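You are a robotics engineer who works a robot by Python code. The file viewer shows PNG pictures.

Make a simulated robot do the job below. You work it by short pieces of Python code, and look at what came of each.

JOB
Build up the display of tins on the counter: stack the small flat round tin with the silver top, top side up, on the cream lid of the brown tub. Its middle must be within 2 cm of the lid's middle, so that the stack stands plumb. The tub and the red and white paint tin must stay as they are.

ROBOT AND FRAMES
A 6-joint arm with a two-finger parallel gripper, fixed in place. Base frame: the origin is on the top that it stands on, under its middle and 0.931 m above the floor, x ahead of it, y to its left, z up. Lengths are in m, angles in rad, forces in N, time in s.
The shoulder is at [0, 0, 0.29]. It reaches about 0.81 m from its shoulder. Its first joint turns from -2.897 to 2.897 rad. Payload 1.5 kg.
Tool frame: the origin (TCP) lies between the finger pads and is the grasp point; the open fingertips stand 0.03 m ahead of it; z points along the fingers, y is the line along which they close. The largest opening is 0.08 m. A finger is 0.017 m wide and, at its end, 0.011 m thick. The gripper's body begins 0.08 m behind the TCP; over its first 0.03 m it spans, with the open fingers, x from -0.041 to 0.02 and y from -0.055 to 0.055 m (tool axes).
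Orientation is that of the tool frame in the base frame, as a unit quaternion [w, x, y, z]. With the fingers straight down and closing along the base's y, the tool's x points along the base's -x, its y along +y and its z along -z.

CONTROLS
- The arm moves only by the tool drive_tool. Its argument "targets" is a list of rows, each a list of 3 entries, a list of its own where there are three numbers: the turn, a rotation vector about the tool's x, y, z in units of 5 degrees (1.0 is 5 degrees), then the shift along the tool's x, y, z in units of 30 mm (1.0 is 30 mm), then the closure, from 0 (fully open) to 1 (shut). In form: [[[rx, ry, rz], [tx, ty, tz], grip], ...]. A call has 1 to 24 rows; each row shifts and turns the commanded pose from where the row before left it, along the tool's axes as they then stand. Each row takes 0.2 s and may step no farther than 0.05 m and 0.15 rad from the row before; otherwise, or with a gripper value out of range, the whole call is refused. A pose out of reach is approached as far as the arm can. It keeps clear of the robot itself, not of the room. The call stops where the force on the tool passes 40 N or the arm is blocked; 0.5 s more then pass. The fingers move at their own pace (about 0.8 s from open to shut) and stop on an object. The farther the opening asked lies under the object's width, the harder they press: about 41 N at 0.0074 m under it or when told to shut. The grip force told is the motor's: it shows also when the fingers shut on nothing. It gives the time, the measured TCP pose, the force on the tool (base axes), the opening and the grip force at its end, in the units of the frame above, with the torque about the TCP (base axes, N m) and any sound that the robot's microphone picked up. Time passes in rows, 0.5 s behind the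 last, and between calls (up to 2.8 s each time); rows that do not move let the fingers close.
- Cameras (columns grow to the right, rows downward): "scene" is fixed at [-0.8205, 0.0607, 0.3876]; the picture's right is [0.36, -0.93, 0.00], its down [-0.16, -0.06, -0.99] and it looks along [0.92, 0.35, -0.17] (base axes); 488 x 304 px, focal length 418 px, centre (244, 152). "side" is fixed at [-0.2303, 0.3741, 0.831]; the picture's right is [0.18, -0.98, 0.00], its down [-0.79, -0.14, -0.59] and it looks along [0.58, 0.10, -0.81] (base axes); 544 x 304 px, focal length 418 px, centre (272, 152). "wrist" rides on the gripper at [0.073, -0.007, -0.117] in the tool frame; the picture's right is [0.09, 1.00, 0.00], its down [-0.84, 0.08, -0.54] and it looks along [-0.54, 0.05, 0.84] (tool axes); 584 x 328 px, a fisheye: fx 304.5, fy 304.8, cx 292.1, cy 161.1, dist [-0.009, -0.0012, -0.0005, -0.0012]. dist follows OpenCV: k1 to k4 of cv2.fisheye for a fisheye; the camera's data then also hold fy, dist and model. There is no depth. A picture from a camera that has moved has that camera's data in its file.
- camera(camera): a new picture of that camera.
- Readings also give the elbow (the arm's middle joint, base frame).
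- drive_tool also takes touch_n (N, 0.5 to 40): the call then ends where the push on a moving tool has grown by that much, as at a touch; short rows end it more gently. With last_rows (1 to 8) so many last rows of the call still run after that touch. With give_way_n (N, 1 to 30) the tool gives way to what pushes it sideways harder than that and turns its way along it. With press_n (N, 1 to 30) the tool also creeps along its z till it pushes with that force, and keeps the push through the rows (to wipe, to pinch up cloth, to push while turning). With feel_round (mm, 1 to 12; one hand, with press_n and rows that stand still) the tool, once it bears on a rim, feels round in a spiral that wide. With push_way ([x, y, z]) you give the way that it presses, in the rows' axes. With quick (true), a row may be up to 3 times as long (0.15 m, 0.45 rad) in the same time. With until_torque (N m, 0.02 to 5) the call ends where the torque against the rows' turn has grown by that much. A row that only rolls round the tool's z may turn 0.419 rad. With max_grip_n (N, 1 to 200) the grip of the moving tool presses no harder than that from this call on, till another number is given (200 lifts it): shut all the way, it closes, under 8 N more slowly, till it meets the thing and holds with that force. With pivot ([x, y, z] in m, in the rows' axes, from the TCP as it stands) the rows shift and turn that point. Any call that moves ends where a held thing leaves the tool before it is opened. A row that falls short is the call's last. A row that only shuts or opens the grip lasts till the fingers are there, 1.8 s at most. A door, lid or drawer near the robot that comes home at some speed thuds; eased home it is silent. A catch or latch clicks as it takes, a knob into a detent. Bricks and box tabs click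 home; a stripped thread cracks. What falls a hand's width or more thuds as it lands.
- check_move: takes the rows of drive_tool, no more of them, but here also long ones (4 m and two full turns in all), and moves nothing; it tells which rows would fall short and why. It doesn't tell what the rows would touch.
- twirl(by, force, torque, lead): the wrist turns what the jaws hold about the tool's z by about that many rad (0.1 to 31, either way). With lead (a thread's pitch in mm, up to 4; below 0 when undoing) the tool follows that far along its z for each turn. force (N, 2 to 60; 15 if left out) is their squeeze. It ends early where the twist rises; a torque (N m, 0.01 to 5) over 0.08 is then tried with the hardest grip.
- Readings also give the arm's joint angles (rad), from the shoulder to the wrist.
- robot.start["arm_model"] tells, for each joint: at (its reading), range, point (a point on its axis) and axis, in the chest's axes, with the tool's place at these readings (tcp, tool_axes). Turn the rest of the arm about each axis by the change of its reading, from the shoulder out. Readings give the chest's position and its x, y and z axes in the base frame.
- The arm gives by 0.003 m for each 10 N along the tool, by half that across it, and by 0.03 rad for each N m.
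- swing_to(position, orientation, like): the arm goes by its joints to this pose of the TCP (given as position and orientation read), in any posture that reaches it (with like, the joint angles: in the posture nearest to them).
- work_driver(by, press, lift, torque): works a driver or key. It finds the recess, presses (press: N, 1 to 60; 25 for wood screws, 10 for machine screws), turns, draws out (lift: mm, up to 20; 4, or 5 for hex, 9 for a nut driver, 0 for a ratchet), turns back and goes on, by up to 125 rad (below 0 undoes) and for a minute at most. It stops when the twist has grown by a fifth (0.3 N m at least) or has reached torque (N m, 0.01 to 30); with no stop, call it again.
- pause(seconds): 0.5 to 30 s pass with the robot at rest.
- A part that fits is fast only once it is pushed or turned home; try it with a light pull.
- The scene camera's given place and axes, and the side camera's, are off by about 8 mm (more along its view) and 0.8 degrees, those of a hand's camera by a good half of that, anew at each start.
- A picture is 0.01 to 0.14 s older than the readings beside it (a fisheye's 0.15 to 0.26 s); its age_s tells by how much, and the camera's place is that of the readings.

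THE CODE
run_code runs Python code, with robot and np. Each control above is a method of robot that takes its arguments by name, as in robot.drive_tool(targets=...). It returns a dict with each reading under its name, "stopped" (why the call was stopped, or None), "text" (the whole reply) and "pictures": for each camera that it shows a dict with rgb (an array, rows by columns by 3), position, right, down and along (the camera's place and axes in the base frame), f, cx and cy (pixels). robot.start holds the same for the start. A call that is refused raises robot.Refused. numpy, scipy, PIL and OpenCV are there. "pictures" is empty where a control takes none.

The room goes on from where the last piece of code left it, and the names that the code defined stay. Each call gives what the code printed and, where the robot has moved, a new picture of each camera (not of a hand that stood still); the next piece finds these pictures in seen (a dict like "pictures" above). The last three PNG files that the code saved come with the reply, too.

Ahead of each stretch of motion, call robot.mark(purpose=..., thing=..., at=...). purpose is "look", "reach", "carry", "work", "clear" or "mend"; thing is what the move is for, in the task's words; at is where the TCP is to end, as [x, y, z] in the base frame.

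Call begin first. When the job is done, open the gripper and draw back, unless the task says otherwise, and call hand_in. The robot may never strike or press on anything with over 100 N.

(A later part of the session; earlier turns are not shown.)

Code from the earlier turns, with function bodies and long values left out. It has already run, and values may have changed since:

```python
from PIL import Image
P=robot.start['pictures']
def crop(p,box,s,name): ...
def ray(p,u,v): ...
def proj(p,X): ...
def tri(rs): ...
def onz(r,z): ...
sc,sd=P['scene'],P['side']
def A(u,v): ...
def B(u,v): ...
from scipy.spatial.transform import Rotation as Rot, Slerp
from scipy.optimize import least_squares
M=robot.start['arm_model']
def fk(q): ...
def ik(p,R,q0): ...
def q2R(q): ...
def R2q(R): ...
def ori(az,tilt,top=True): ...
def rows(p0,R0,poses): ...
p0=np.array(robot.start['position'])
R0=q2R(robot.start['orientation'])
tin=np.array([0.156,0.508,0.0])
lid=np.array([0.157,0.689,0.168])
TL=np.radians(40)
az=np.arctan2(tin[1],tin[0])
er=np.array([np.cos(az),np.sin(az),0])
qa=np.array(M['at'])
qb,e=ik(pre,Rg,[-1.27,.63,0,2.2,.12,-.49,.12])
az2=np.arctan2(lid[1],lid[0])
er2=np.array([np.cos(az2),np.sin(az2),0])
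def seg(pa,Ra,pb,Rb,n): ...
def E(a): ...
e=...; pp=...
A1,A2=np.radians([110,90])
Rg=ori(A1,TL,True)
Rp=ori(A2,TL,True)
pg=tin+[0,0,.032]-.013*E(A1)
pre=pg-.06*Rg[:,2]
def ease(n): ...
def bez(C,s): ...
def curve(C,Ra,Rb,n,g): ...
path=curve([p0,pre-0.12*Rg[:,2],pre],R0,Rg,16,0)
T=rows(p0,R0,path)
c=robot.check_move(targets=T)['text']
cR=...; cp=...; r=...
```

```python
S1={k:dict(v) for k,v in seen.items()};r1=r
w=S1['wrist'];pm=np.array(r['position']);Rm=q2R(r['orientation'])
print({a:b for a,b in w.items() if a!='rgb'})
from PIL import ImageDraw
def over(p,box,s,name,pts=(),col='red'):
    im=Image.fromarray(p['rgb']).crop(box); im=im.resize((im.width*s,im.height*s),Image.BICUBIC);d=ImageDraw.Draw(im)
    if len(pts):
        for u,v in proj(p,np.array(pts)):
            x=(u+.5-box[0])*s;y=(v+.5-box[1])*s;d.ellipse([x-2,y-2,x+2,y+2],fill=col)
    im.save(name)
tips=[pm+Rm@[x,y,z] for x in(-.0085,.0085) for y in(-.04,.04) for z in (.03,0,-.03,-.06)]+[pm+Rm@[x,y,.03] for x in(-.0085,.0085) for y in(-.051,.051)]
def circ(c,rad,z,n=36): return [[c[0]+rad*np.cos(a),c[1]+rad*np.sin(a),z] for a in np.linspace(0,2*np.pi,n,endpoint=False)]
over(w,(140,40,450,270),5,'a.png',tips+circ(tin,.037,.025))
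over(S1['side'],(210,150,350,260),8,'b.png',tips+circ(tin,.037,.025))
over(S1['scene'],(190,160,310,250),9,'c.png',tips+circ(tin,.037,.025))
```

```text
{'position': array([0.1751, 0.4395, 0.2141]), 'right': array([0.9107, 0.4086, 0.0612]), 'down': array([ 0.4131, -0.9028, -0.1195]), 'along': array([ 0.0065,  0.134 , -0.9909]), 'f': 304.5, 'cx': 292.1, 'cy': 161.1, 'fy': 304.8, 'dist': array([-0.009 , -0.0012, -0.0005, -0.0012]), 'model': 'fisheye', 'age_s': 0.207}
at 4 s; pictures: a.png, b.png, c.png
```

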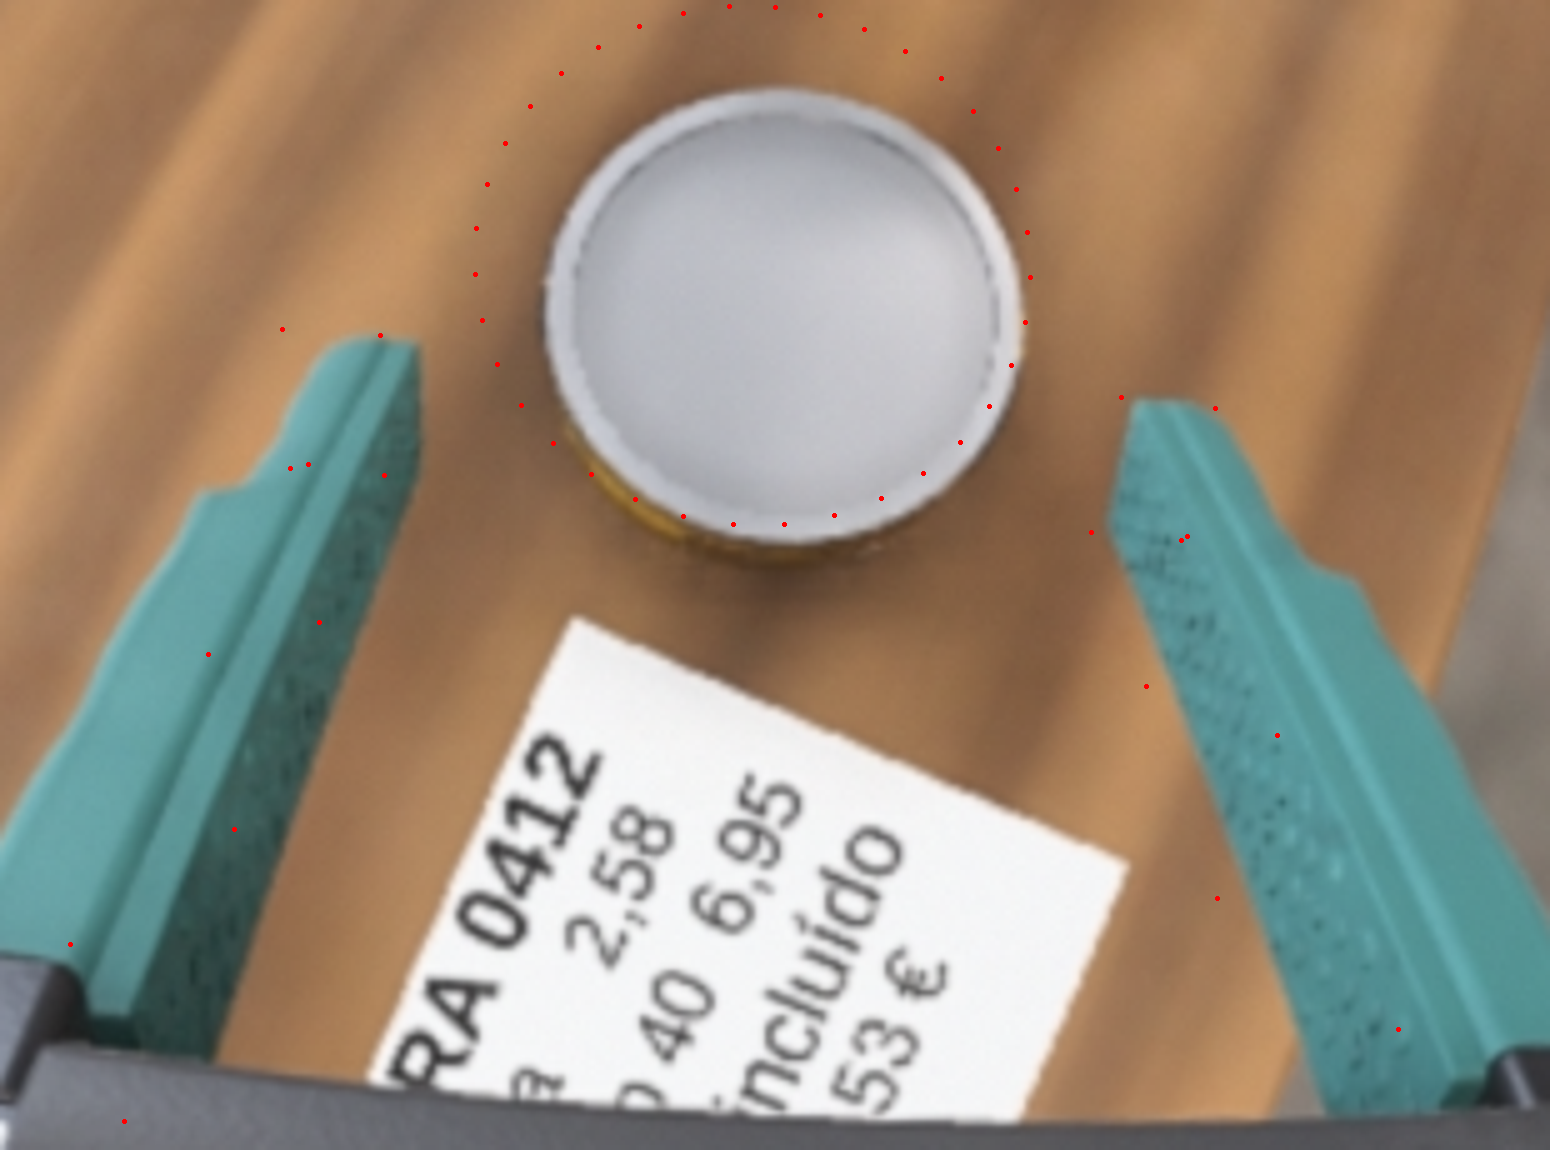

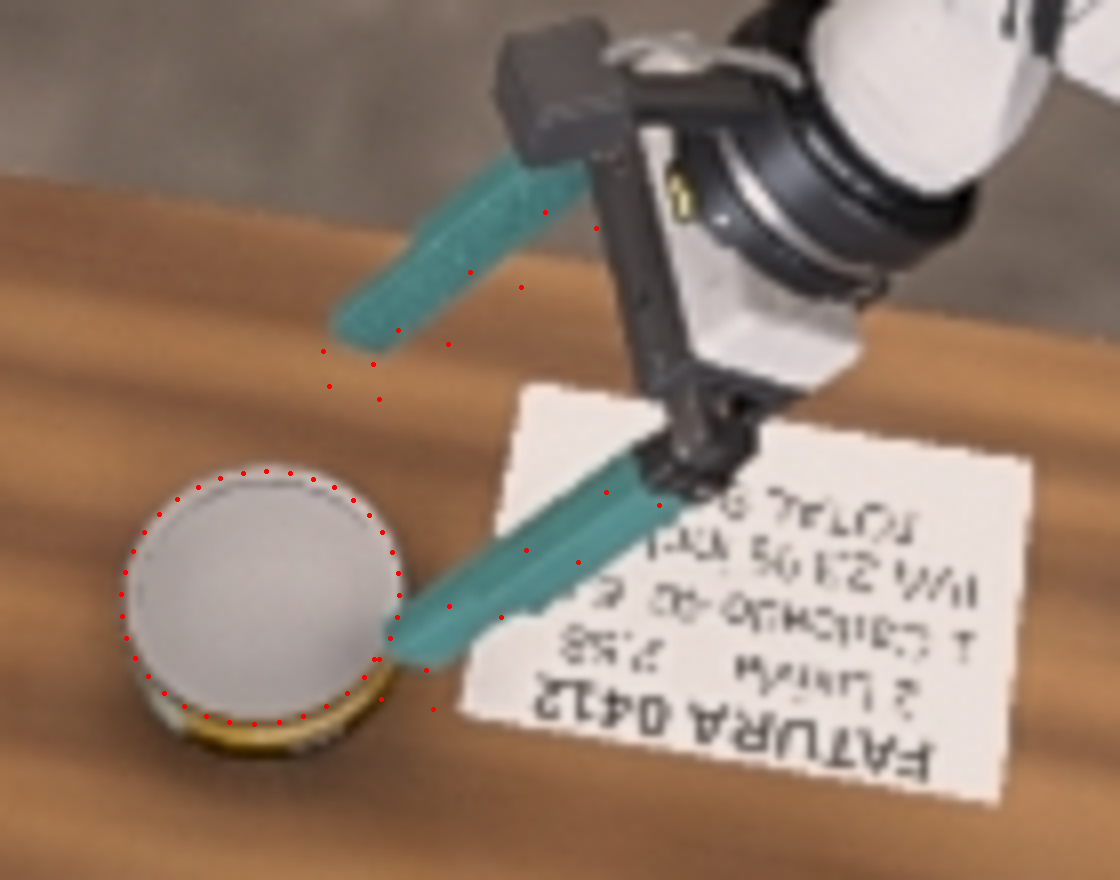

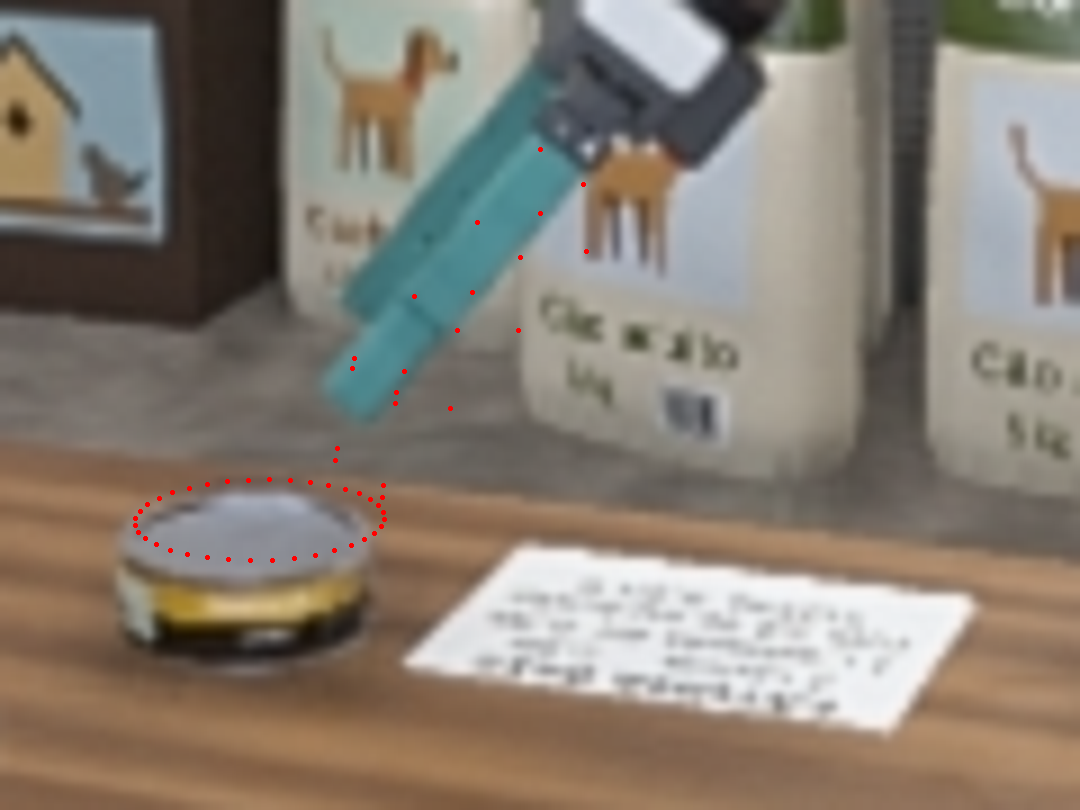

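```python
from scipy.ndimage import map_coordinates, gaussian_filter
def px(box,s,u,v): return np.array([box[0]+u/s-.5,box[1]+v/s-.5])
def edge(p,c,r0,r1,angs,ch=2):
    im=p['rgb'][...,ch].astype(float);out=[]
    for a in angs:
        rr=np.arange(r0,r1,.1);u=c[0]+rr*np.cos(a);v=c[1]+rr*np.sin(a)
        g=np.gradient(gaussian_filter(map_coordinates(im,[v,u],order=3),3));i=g.argmin();out.append([u[i],v[i]])
    return np.array(out)
an=np.radians(np.arange(0,360,12))
e_w=edge(w,px((140,40),5,785,315),40,54,an)
e_s=edge(P['side'],px((110,140),7,931,590),15,21,an)
l_s=edge(P['side'],px((110,140),7,262,245),17,28,an)
W0=P['wrist']
def adj(p,d):  # d in the camera's own axes
    B_=np.stack([p['right'],p['down'],p['along']],1);B2=B_@Rot.from_rotvec(d[3:]).as_matrix()
    o=dict(p);o['position']=p['position']+B_@d[:3];o['right'],o['down'],o['along']=B2.T;return o
bw=lambda u,v:px((140,40),5,u,v);bs=lambda u,v:px((210,150),8,u,v);bc=lambda u,v:px((190,160),9,u,v);f3=lambda u,v:px((0,0),3,u,v);ba=lambda u,v:px((120,140),7,u,v)
def cres(p,pts,c,rad,z):
    C=proj(p,np.array(circ(c,rad,z,90)));out=[]
    for q in pts:
        i=np.linalg.norm(C-q,axis=1).argmin();t=C[(i+1)%90]-C[i-1];t/=np.linalg.norm(t);d=q-C[i];out.append(t[0]*d[1]-t[1]*d[0])
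    return np.array(out)
def res(x):
    dc,ds,dw=x[:6],x[6:12],x[12:18];zt=x[18];pc=np.c_[x[19:27].reshape(4,2),[zt]*4];t=x[27:31];l=x[31:35]
    c,s,w1,w0=adj(sc,dc),adj(sd,ds),adj(w,dw),adj(W0,dw)
    F=lambda *a:pm+Rm@np.array(a);F0=lambda *a:p0+R0@np.array(a)
    R=[dc/[.006,.006,.012,.01,.01,.01],ds/[.006,.006,.012,.01,.01,.01],dw/[.004,.004,.007,.006,.006,.006]]
    def ob(p,X,uv,sg): R.append((proj(p,X)[0]-uv)/sg)
    for X,a,b in zip(pc,[(525,382),(460,712),(1034,459),(999,804)],[(520,543),(402,663),(978,597),(888,732)]):
        ob(s,X,bs(*a),.4);ob(c,X,bc(*b),.5)
    ob(w1,pc[0],bw(1129,863),.5);ob(w1,pc[1],bw(576,616),.5);ob(w0,pc[0],f3(1322,28),.7)
    for a,uv in [((.0085,-.04,.03),(418,343)),((-.0085,-.04,.03),(421,470)),((.0085,.04,.03),(1133,400)),((-.0085,.04,.03),(1109,525))]: ob(w1,F(*a),bw(*uv),1.)
    for a,uv in [((.0085,.04,.03),(335,338)),((-.0085,.04,.03),(385,353)),((.0085,-.05,.03),(388,655)),((-.0085,-.05,.03),(437,668))]: ob(s,F(*a),bs(*uv),.7)
    for a,uv in [((.0085,-.05,.03),(322,388)),((-.0085,-.05,.03),(367,424)),((.0085,.045,.03),(341,295))]: ob(c,F(*a),bc(*uv),.7)
    ob(s,F0(0,.045,.03),f3(1230,203),1);ob(s,F0(0,-.045,.03),f3(1398,222),1);ob(c,F0(0,.045,.03),f3(993,275),1)
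    R.append(cres(w1,e_w,t,t[3],t[2])/.7);R.append(cres(s,e_s,t,t[3],t[2])/.7);R.append(cres(s,l_s,l,l[3],l[2])/.7)
    R.append(cres(c,[bc(117,540),bc(372,535),bc(250,489),bc(245,582)],t,t[3],t[2])/.7)
    R.append(cres(c,[ba(142,163),ba(377,148),ba(270,124),ba(200,133),ba(330,128)],l,l[3],l[2])/.7)
    return np.concatenate(R)
x0=np.r_[np.zeros(18),-.02,.248,.455,.147,.455,.248,.305,.147,.305,.158,.51,0,.037,.158,.69,.15,.046]
sol=least_squares(res,x0,loss='soft_l1',x_scale=.005,diff_step=None);x=sol.x
sg=np.sqrt(np.diag(np.linalg.inv(sol.jac.T@sol.jac)))
np.set_printoptions(suppress=True,precision=4)
print(x[:6],x[6:12],x[12:18]);print('counter',x[18],sg[18]);print(x[19:27]);print('tin',x[27:31],sg[27:31]);print('lid',x[31:35],sg[31:35]);print(np.abs(sol.fun).max(),sol.fun.std())
t=x[27:31];l=x[31:35];zt=x[18];DC,DS,DW=x[:6],x[6:12],x[12:18]
pts=tips+circ(t,t[3],t[2])+circ(t,t[3],zt)+circ(l,l[3],l[2])
over(adj(w,DW),(140,40,450,270),4,'a.png',pts)
over(adj(S1['side'],DS),(110,140,350,260),6,'b.png',pts)
over(adj(S1['scene'],DC),(130,150,310,250),8,'c.png',pts)
```

```text
[ 0.001  -0.0009 -0.0109 -0.0194  0.0048  0.0128] [ 0.002  -0.0006  0.0053 -0.0139 -0.0051 -0.0007] [-0.0045  0.0007 -0.0082 -0.0028  0.0086  0.0052]
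counter -0.03440264307333711 0.0016293268858654625
[0.2518 0.4562 0.1468 0.4564 0.2532 0.3065 0.146  0.3067]
tin [ 0.159   0.5121 -0.0051  0.0377] [0.0005 0.0006 0.0015 0.0002]
lid [0.1575 0.6915 0.1462 0.0463] [0.0021 0.0016 0.0025 0.0004]
5.184986867515992 0.7419274362875673
at 4 s; pictures: a.png, b.png, c.png
```

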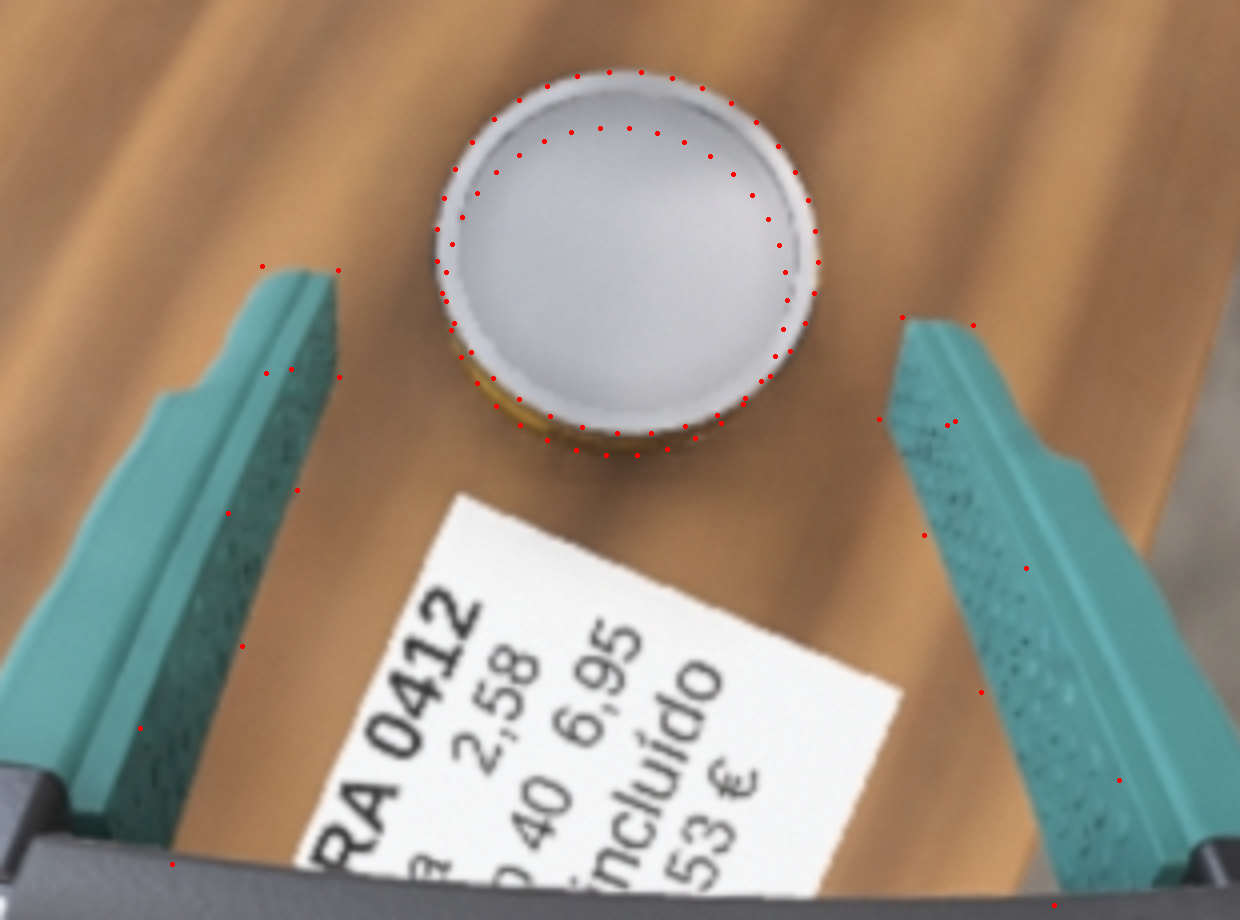

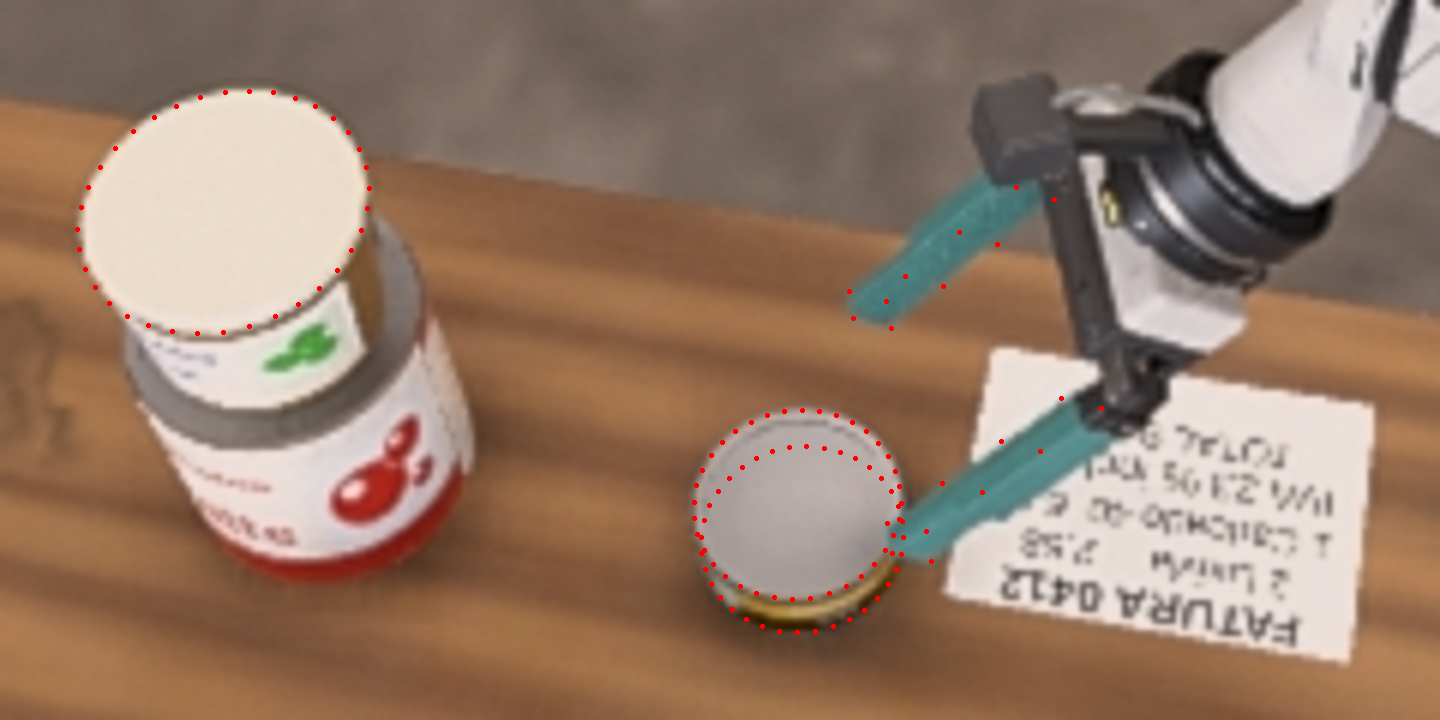

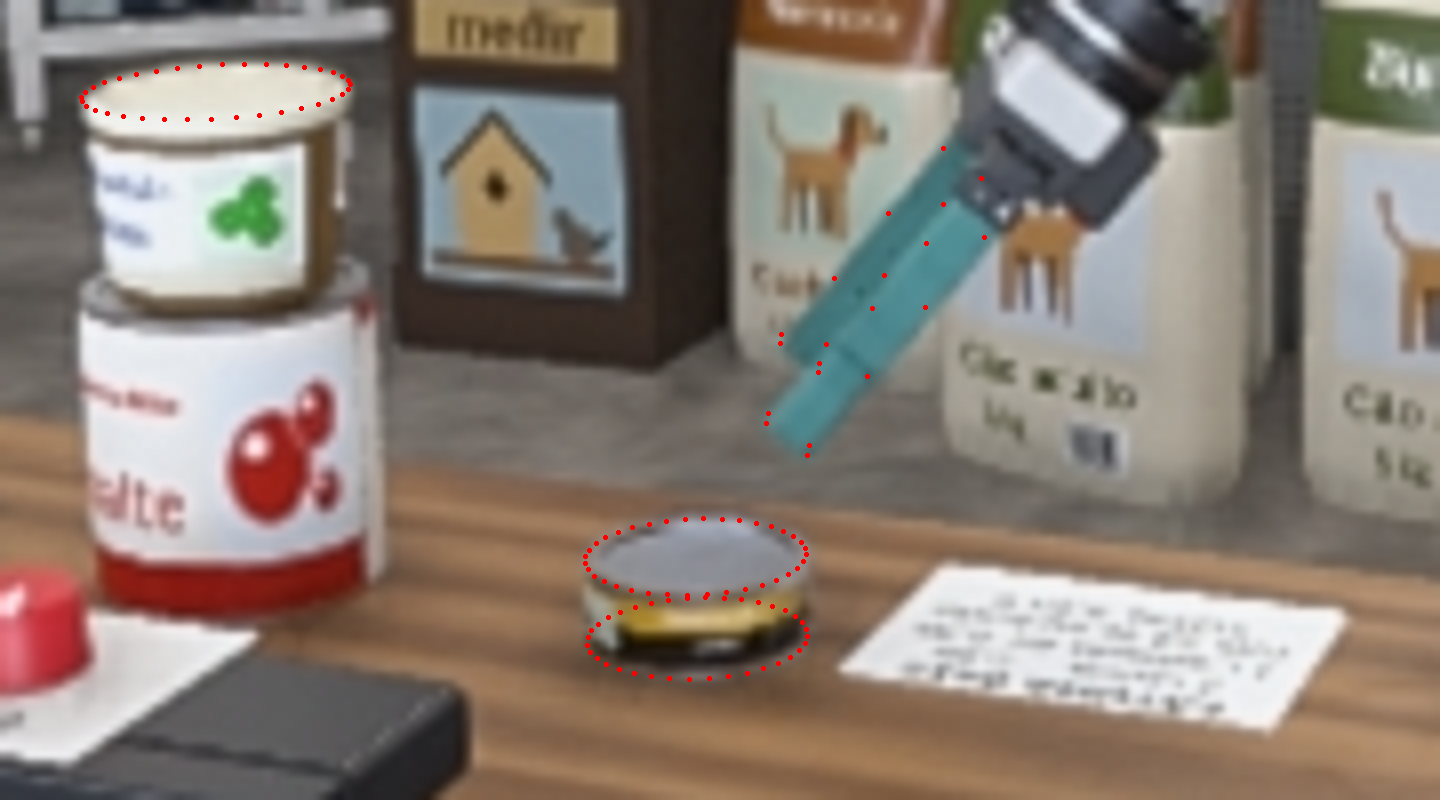

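```python
pg=np.array([t[0],t[1],0.000])-.013*E(A1)
mid=pg-.028*Rg[:,2]
path=curve([cp,mid-.015*Rg[:,2],mid],cR,Rg,6,0);T=rows(cp,cR,path)
c=robot.check_move(targets=T+rows(mid,Rg,[(pg,Rg,0)]))['text'];print(c)
robot.mark(purpose='reach',thing='small flat round tin with the silver top',at=list(map(float,mid)))
r=robot.drive_tool(targets=T);print(r['text'],mid);cp=mid.copy()
```

```text
every row is in reach
t: 5.1
position: [0.1691, 0.4821, 0.0225]
orientation: [-0.279, 0.539, 0.77, 0.196]
contact_force: [-0.8, -0.8, -0.7]
ft_torque: [0.02, -0.03, 0.02]
opening: 0.08
finger_force: 0.0
joint angles: [-1.009, 0.967, 0.0, 1.733, 1.466, 0.618, 0.567]
elbow: [0.1386, 0.2231, 0.4352]
joints allow a turn about the tool's z of: [2.443, -3.491]
chest position: [0.0019, 0.0001, 0.2903]
chest axes: [[1.0, 0.0, 0.0], [0.0, 1.0, 0.0], [0.0, 0.0, 1.0]] [0.1696 0.483  0.0214]
at 5 s; pictures: scene, wrist, side
```

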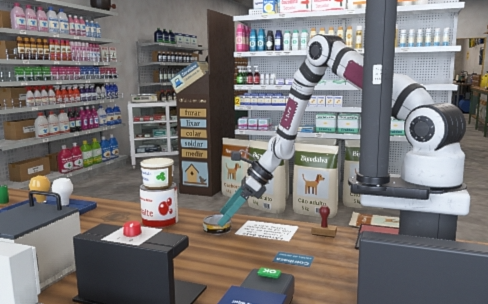

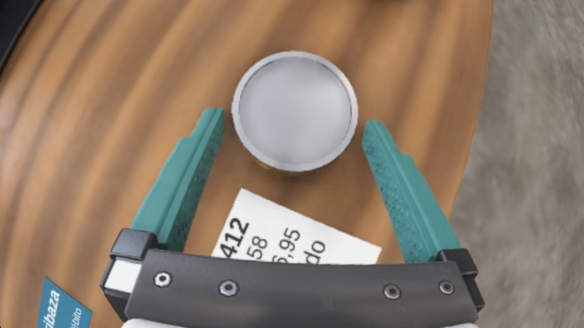

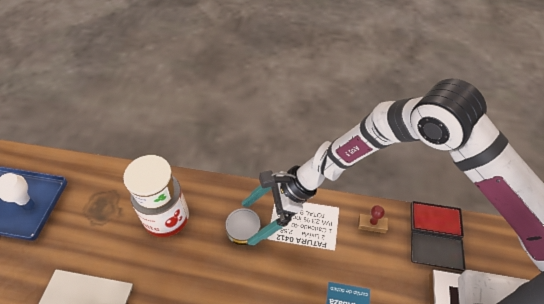

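```python
rc=robot.camera(camera='wrist');print(rc['text'])
w2=rc['pictures']['wrist'];print(w2['position'],seen['wrist']['position'],r['pictures'].get('wrist',{}).get('position'))
def toolpose(wp):
    Bw=lambda p:np.stack([p['right'],p['down'],p['along']],1)
    Rt=Rot.from_matrix(Bw(wp)@Bw(w).T@Rm).as_matrix()
    return wp['position']-Rt@(Rm.T@(w['position']-pm)),Rt
p2,R2=toolpose(w2);print(p2)
e2=edge(w2,(295,111),54,70,an);w2a=adj(w2,DW)
s2=least_squares(lambda y:cres(w2a,e2,y,t[3],y[2]),t[:3],loss='soft_l1',x_scale=.001);print(s2.x,s2.fun.std())
print('in tool',R2.T@(s2.x-p2))
tips2=[p2+R2@(Rm.T@(q-pm)) for q in tips]
pts=tips2+circ(s2.x,t[3],s2.x[2])+[[*x[19:21],zt],[*x[21:23],zt]]
over(w2a,(170,40,420,260),5,'a.png',pts)
over(adj(seen['side'],DS),(210,160,330,260),8,'b.png',pts)
over(adj(seen['scene'],DC),(185,170,285,250),9,'c.png',pts)
```

```text
taken
[0.1688 0.4629 0.1589] [0.1688 0.4629 0.1589] None
[0.1667 0.483  0.022 ]
[ 0.1561  0.5129 -0.0055] 0.23011303920911474
in tool [0.0067 0.0004 0.0414]
at 5 s; pictures: a.png, b.png, c.png
```

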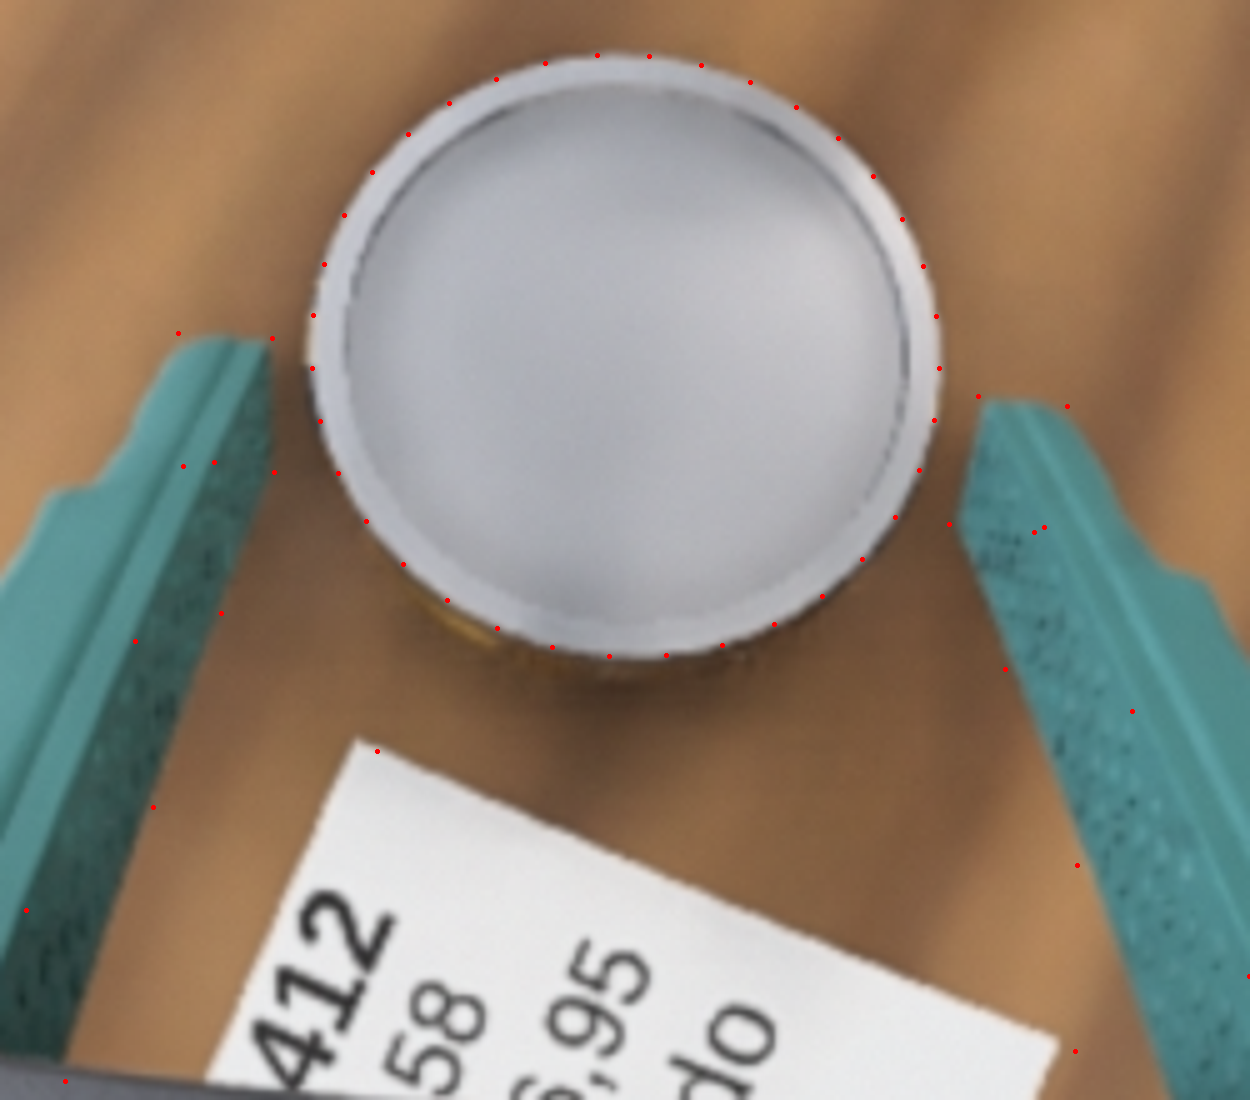

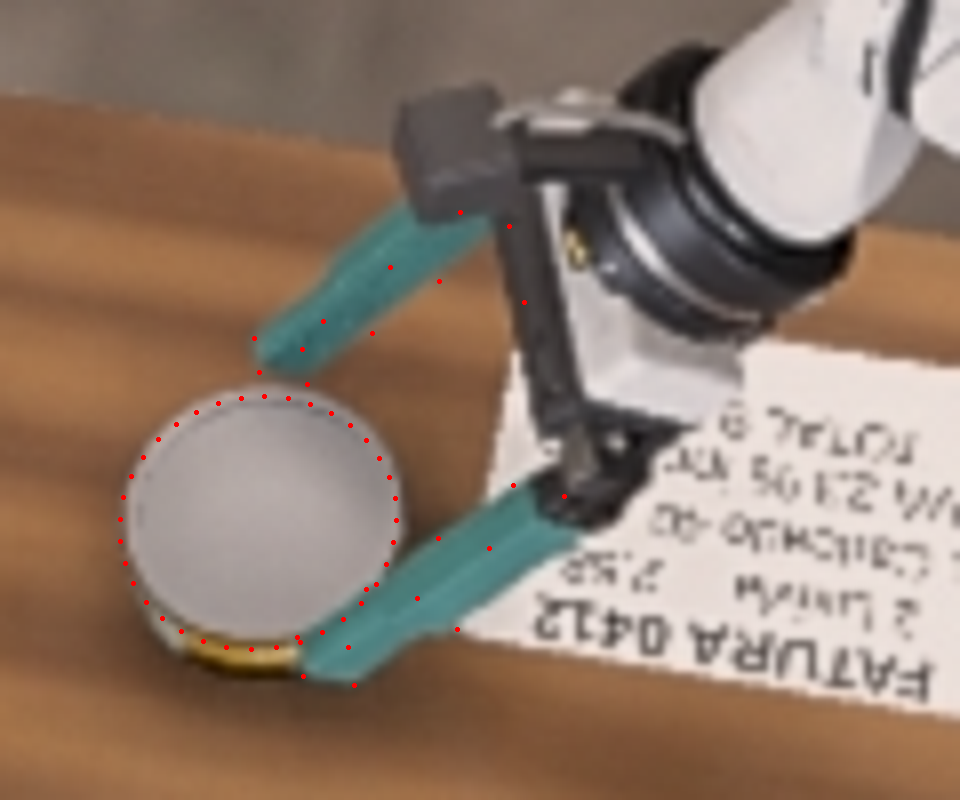

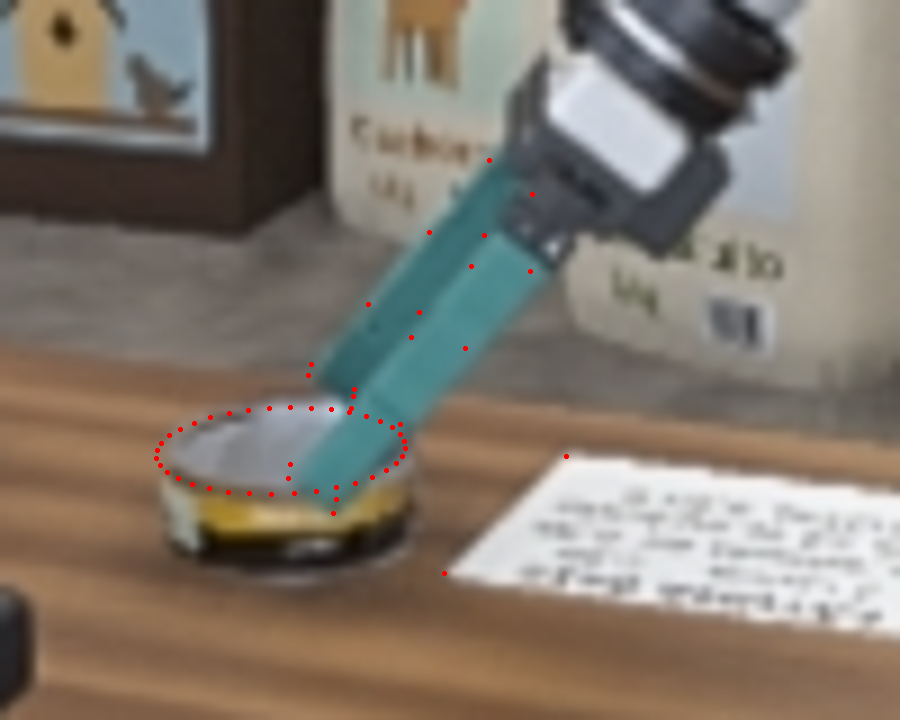

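```python
robot.mark(purpose='reach',thing='small flat round tin with the silver top',at=list(map(float,pg)))
T=rows(cp,cR,[(p,R,0) for p,R in seg(cp,cR,pg,Rg,5)])
r=robot.drive_tool(targets=T,touch_n=5);print(r['text'],pg)
if r['stopped'] is None:
    cp=pg.copy()
    r=robot.drive_tool(targets=[[[0,0,0],[0,0,0],1]],max_grip_n=25);print(r['text'])
```

```text
t: 6.6
position: [0.1644, 0.4991, -0.0006]
orientation: [-0.28, 0.538, 0.77, 0.196]
contact_force: [-0.2, -1.0, 0.5]
ft_torque: [0.0, 0.01, -0.01]
opening: 0.08
finger_force: 0.1
joint angles: [-1.042, 1.049, 0.0, 1.651, 1.501, 0.6, 0.571]
elbow: [0.1384, 0.2371, 0.4141]
joints allow a turn about the tool's z of: [2.443, -3.491]
chest position: [0.0019, 0.0001, 0.2903]
chest axes: [[1.0, 0.0, 0.0], [0.0, 1.0, 0.0], [0.0, 0.0, 1.0]] [0.1635 0.4999 0.    ]
t: 7.6
position: [0.1643, 0.4991, -0.0006]
orientation: [-0.28, 0.538, 0.77, 0.197]
contact_force: [-0.8, -0.5, -0.5]
mean force: [-0.15, -0.28, 0.23]
ft_torque: [0.04, 0.0, 0.03]
opening: 0.0713
finger_force: 23.6
joint angles: [-1.042, 1.049, 0.0, 1.653, 1.504, 0.6, 0.569]
elbow: [0.1384, 0.2371, 0.4141]
joints allow a turn about the tool's z of: [2.443, -3.491]
chest position: [0.0019, 0.0001, 0.2903]
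chest axes: [[1.0, 0.0, 0.0], [0.0, 1.0, 0.0], [0.0, 0.0, 1.0]]
at 8 s; pictures: scene, wrist, side
```

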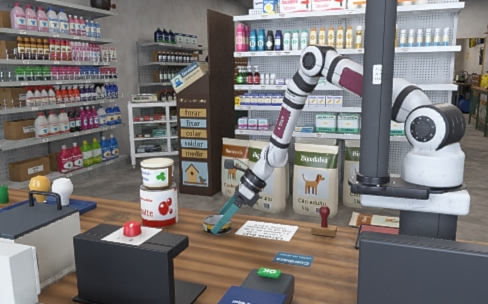

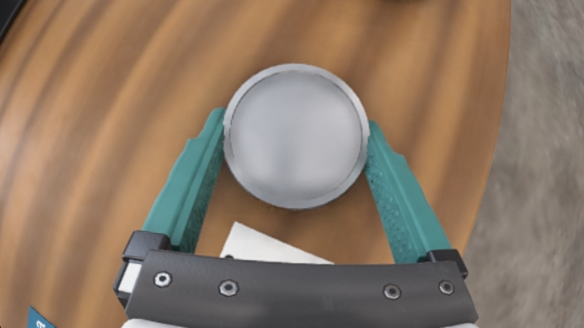

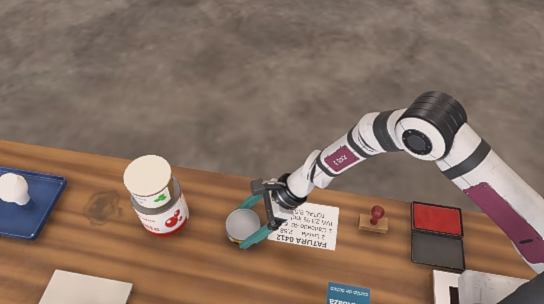

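```python
def tin_in_tool(wp):
    p,R=toolpose(wp);a=np.radians(np.r_[35:150:8,210:335:8])
    e=edge(wp,(296,137),62,82,a);wa=adj(wp,DW)
    s=least_squares(lambda y:cres(wa,e,y,t[3],y[2]),p+R@[.007,0,.012],loss='soft_l1',x_scale=.001)
    return R.T@(s.x-p),s.fun.std(),s.x
S3={k:dict(v) for k,v in seen.items()}
tt,sd_,tw=tin_in_tool(seen['wrist']);print(tt,sd_,tw,Rg@tt)
off=Rp@tt
pp=np.array([l[0]-off[0],l[1]-off[1],l[2]+(-0.0006-zt)]);hov=pp+[0,0,.018];print(pp)
path=curve([cp,cp+[0,0,.17],[cp[0],.51,.27],hov+[0,-.015,.045],hov],cR,Rp,18,1)
q=np.array(r['joint angles'])
for p,R,g in path:
    c=p+R@tt;q,e=ik(p,R,q);print(p,'side gap %.3f over lid %.3f'%(np.hypot(*(c[:2]-l[:2]))-.055-.038,c[2]-.029-l[2]),q.round(2))
T=rows(cp,cR,path);print(robot.check_move(targets=T+rows(hov,Rp,[(pp,Rp,1)]))['text'])
over(adj(seen['wrist'],DW),(170,40,420,260),4,'a.png',circ(tw,t[3],tw[2]))
over(adj(seen['scene'],DC),(185,170,285,250),9,'c.png')
```

```text
[0.0066 0.0003 0.0097] 0.16815195173105885 [ 0.1582  0.5099 -0.0024] [-0.0036  0.0107 -0.0031]
[0.1572 0.6802 0.18  ]
[0.1635 0.4999 0.0033] side gap 0.088 over lid -0.175 [-1.04  1.04  0.    1.66  1.51  0.6   0.57]
[0.1635 0.4999 0.0127] side gap 0.088 over lid -0.166 [-1.04  1.01  0.    1.67  1.5   0.59  0.6 ]
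[0.1635 0.5    0.0275] side gap 0.088 over lid -0.151 [-1.05  0.97  0.    1.7   1.48  0.58  0.64]
[0.1634 0.5004 0.0468] side gap 0.087 over lid -0.131 [-1.05  0.91  0.    1.72  1.45  0.57  0.71]
[0.1634 0.5013 0.07  ] side gap 0.086 over lid -0.108 [-1.06  0.85  0.    1.75  1.4   0.55  0.8 ]
[0.1634 0.5033 0.0961] side gap 0.084 over lid -0.082 [-1.07  0.78  0.    1.76  1.32  0.54  0.93]
[0.1632 0.5071 0.1244] side gap 0.080 over lid -0.054 [-1.08  0.71  0.    1.76  1.21  0.52  1.09]
[0.163  0.5139 0.1536] side gap 0.073 over lid -0.025 [-1.09  0.65  0.    1.74  1.07  0.52  1.29]
[0.1626 0.5256 0.182 ] side gap 0.062 over lid 0.004 [-1.12  0.61  0.    1.68  0.89  0.53  1.52]
[0.162  0.5439 0.2067] side gap 0.043 over lid 0.028 [-1.14  0.61  0.    1.59  0.71  0.56  1.75]
[0.1611 0.5684 0.2237] side gap 0.019 over lid 0.045 [-1.17  0.64  0.    1.46  0.55  0.6   1.95]
[0.16   0.5958 0.2312] side gap -0.009 over lid 0.053 [-1.2   0.71  0.    1.31  0.41  0.64  2.12]
[0.1591 0.6219 0.2311] side gap -0.035 over lid 0.053 [-1.23  0.79  0.    1.15  0.3   0.68  2.25]
[0.1583 0.6444 0.2259] side gap -0.057 over lid 0.048 [-1.25  0.88  0.    1.    0.21  0.73  2.34]
[0.1577 0.6619 0.2178] side gap -0.075 over lid 0.040 [-1.27  0.97  0.    0.87  0.15  0.77  2.41]
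[0.1573 0.6735 0.2086] side gap -0.086 over lid 0.030 [-1.28  1.03  0.    0.78  0.1   0.79  2.46]
[0.1572 0.6789 0.201 ] side gap -0.092 over lid 0.023 [-1.28  1.07  0.    0.73  0.09  0.8   2.48]
[0.1572 0.6802 0.198 ] side gap -0.093 over lid 0.020 [-1.29  1.08  0.    0.72  0.08  0.8   2.49]
every row is in reach
at 8 s; pictures: scene, wrist, side, a.png, c.png
```

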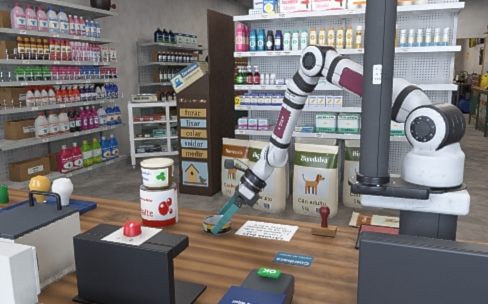

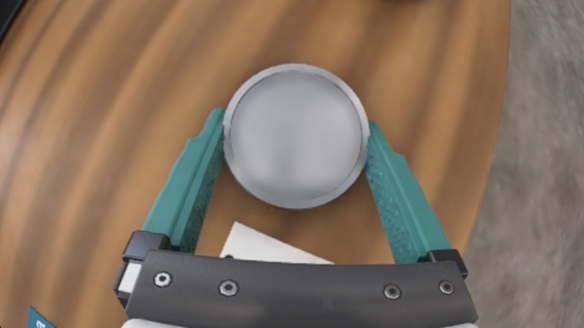

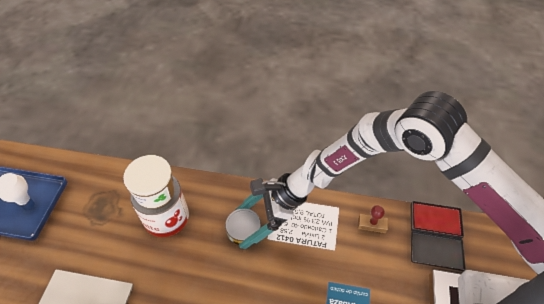

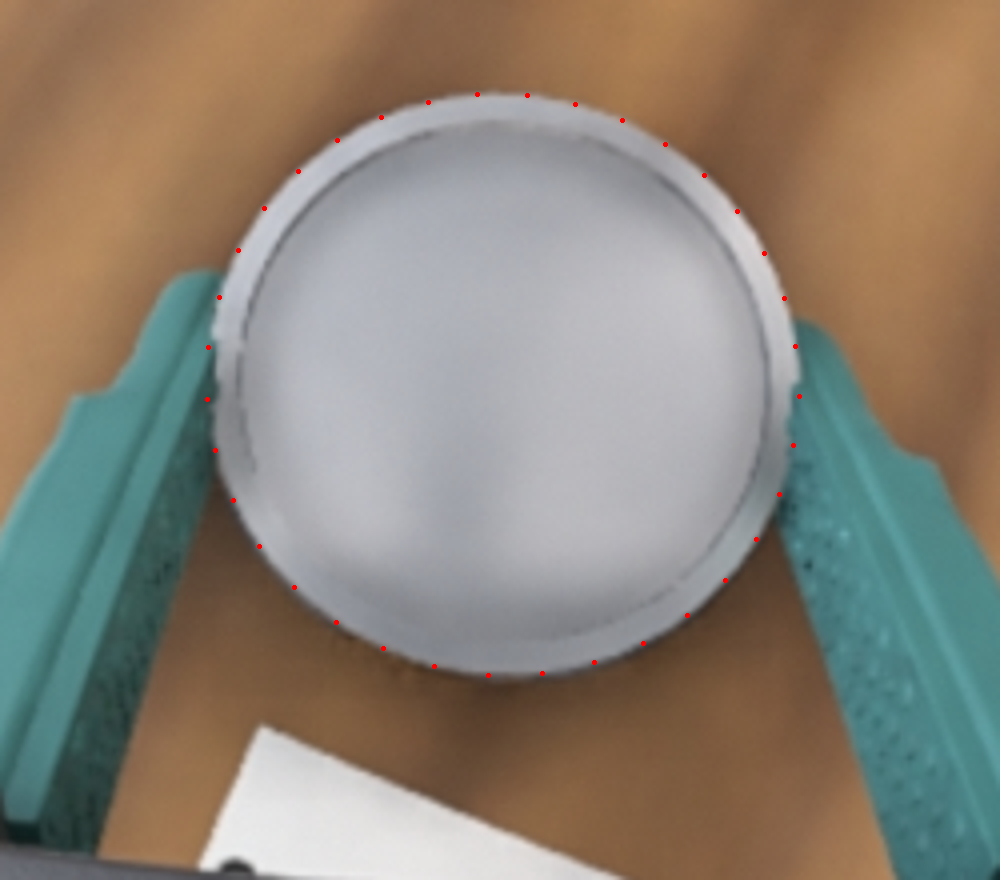

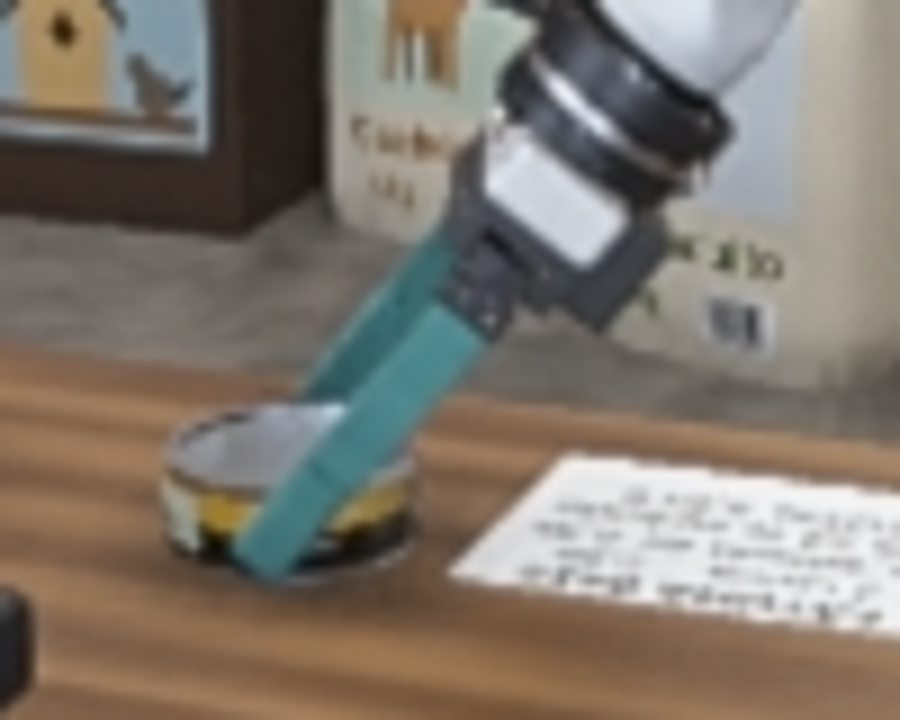

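```python
robot.mark(purpose='carry',thing='small flat round tin with the silver top',at=list(map(float,hov)))
r=robot.drive_tool(targets=T);print(r['text'],hov,R2q(Rp))
if r['stopped'] is None: cp,cR=hov.copy(),Rp.copy()
```

```text
t: 11.5
position: [0.1582, 0.6814, 0.2002]
orientation: [-0.24, 0.665, 0.664, 0.242]
contact_force: [0.2, 0.4, -1.4]
ft_torque: [0.03, -0.03, 0.0]
opening: 0.071
finger_force: 23.1
joint angles: [-1.286, 1.087, 0.0, 0.703, 0.07, 0.806, 2.498]
elbow: [0.0784, 0.2658, 0.4034]
joints allow a turn about the tool's z of: [0.524, -5.411]
chest position: [0.0019, 0.0001, 0.2903]
chest axes: [[1.0, 0.0, 0.0], [0.0, 1.0, 0.0], [0.0, 0.0, 1.0]] [0.1572 0.6802 0.198 ] [np.float64(-0.24184476264797525), np.float64(0.6644630243886747), np.float64(0.6644630243886747), np.float64(0.24184476264797525)]
at 12 s; pictures: scene, wrist, side
```

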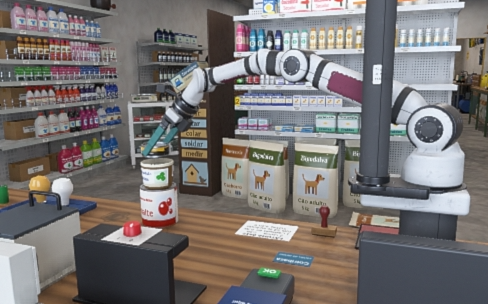

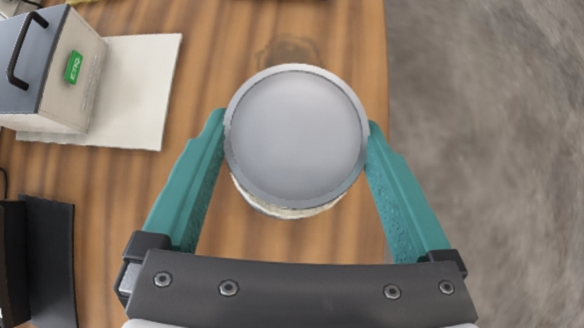

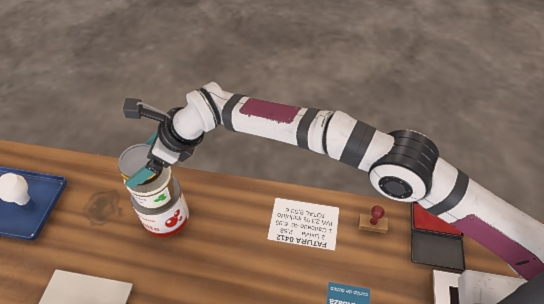

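```python
S4={k:dict(v) for k,v in seen.items()}
tt2,sd_,tw=tin_in_tool(seen['wrist']);print(tt2,sd_,tw)
ph=np.array(r['position']);Rh=q2R(r['orientation']);c=ph+Rh@tt2;print(c)
pts=circ(c,t[3],c[2])+circ(l,l[3],l[2],60)
over(adj(seen['wrist'],DW),(170,40,420,260),5,'a.png',circ(l,l[3],l[2],60))
over(adj(seen['side'],DS),(100,125,210,245),8,'b.png',pts)
over(adj(seen['scene'],DC),(120,115,210,205),10,'c.png',pts)
```

```text
[ 0.008  -0.0004  0.0032] 2.2894074589533027 [0.1557 0.69   0.2011]
[0.1578 0.6896 0.2028]
at 12 s; pictures: a.png, b.png, c.png
```

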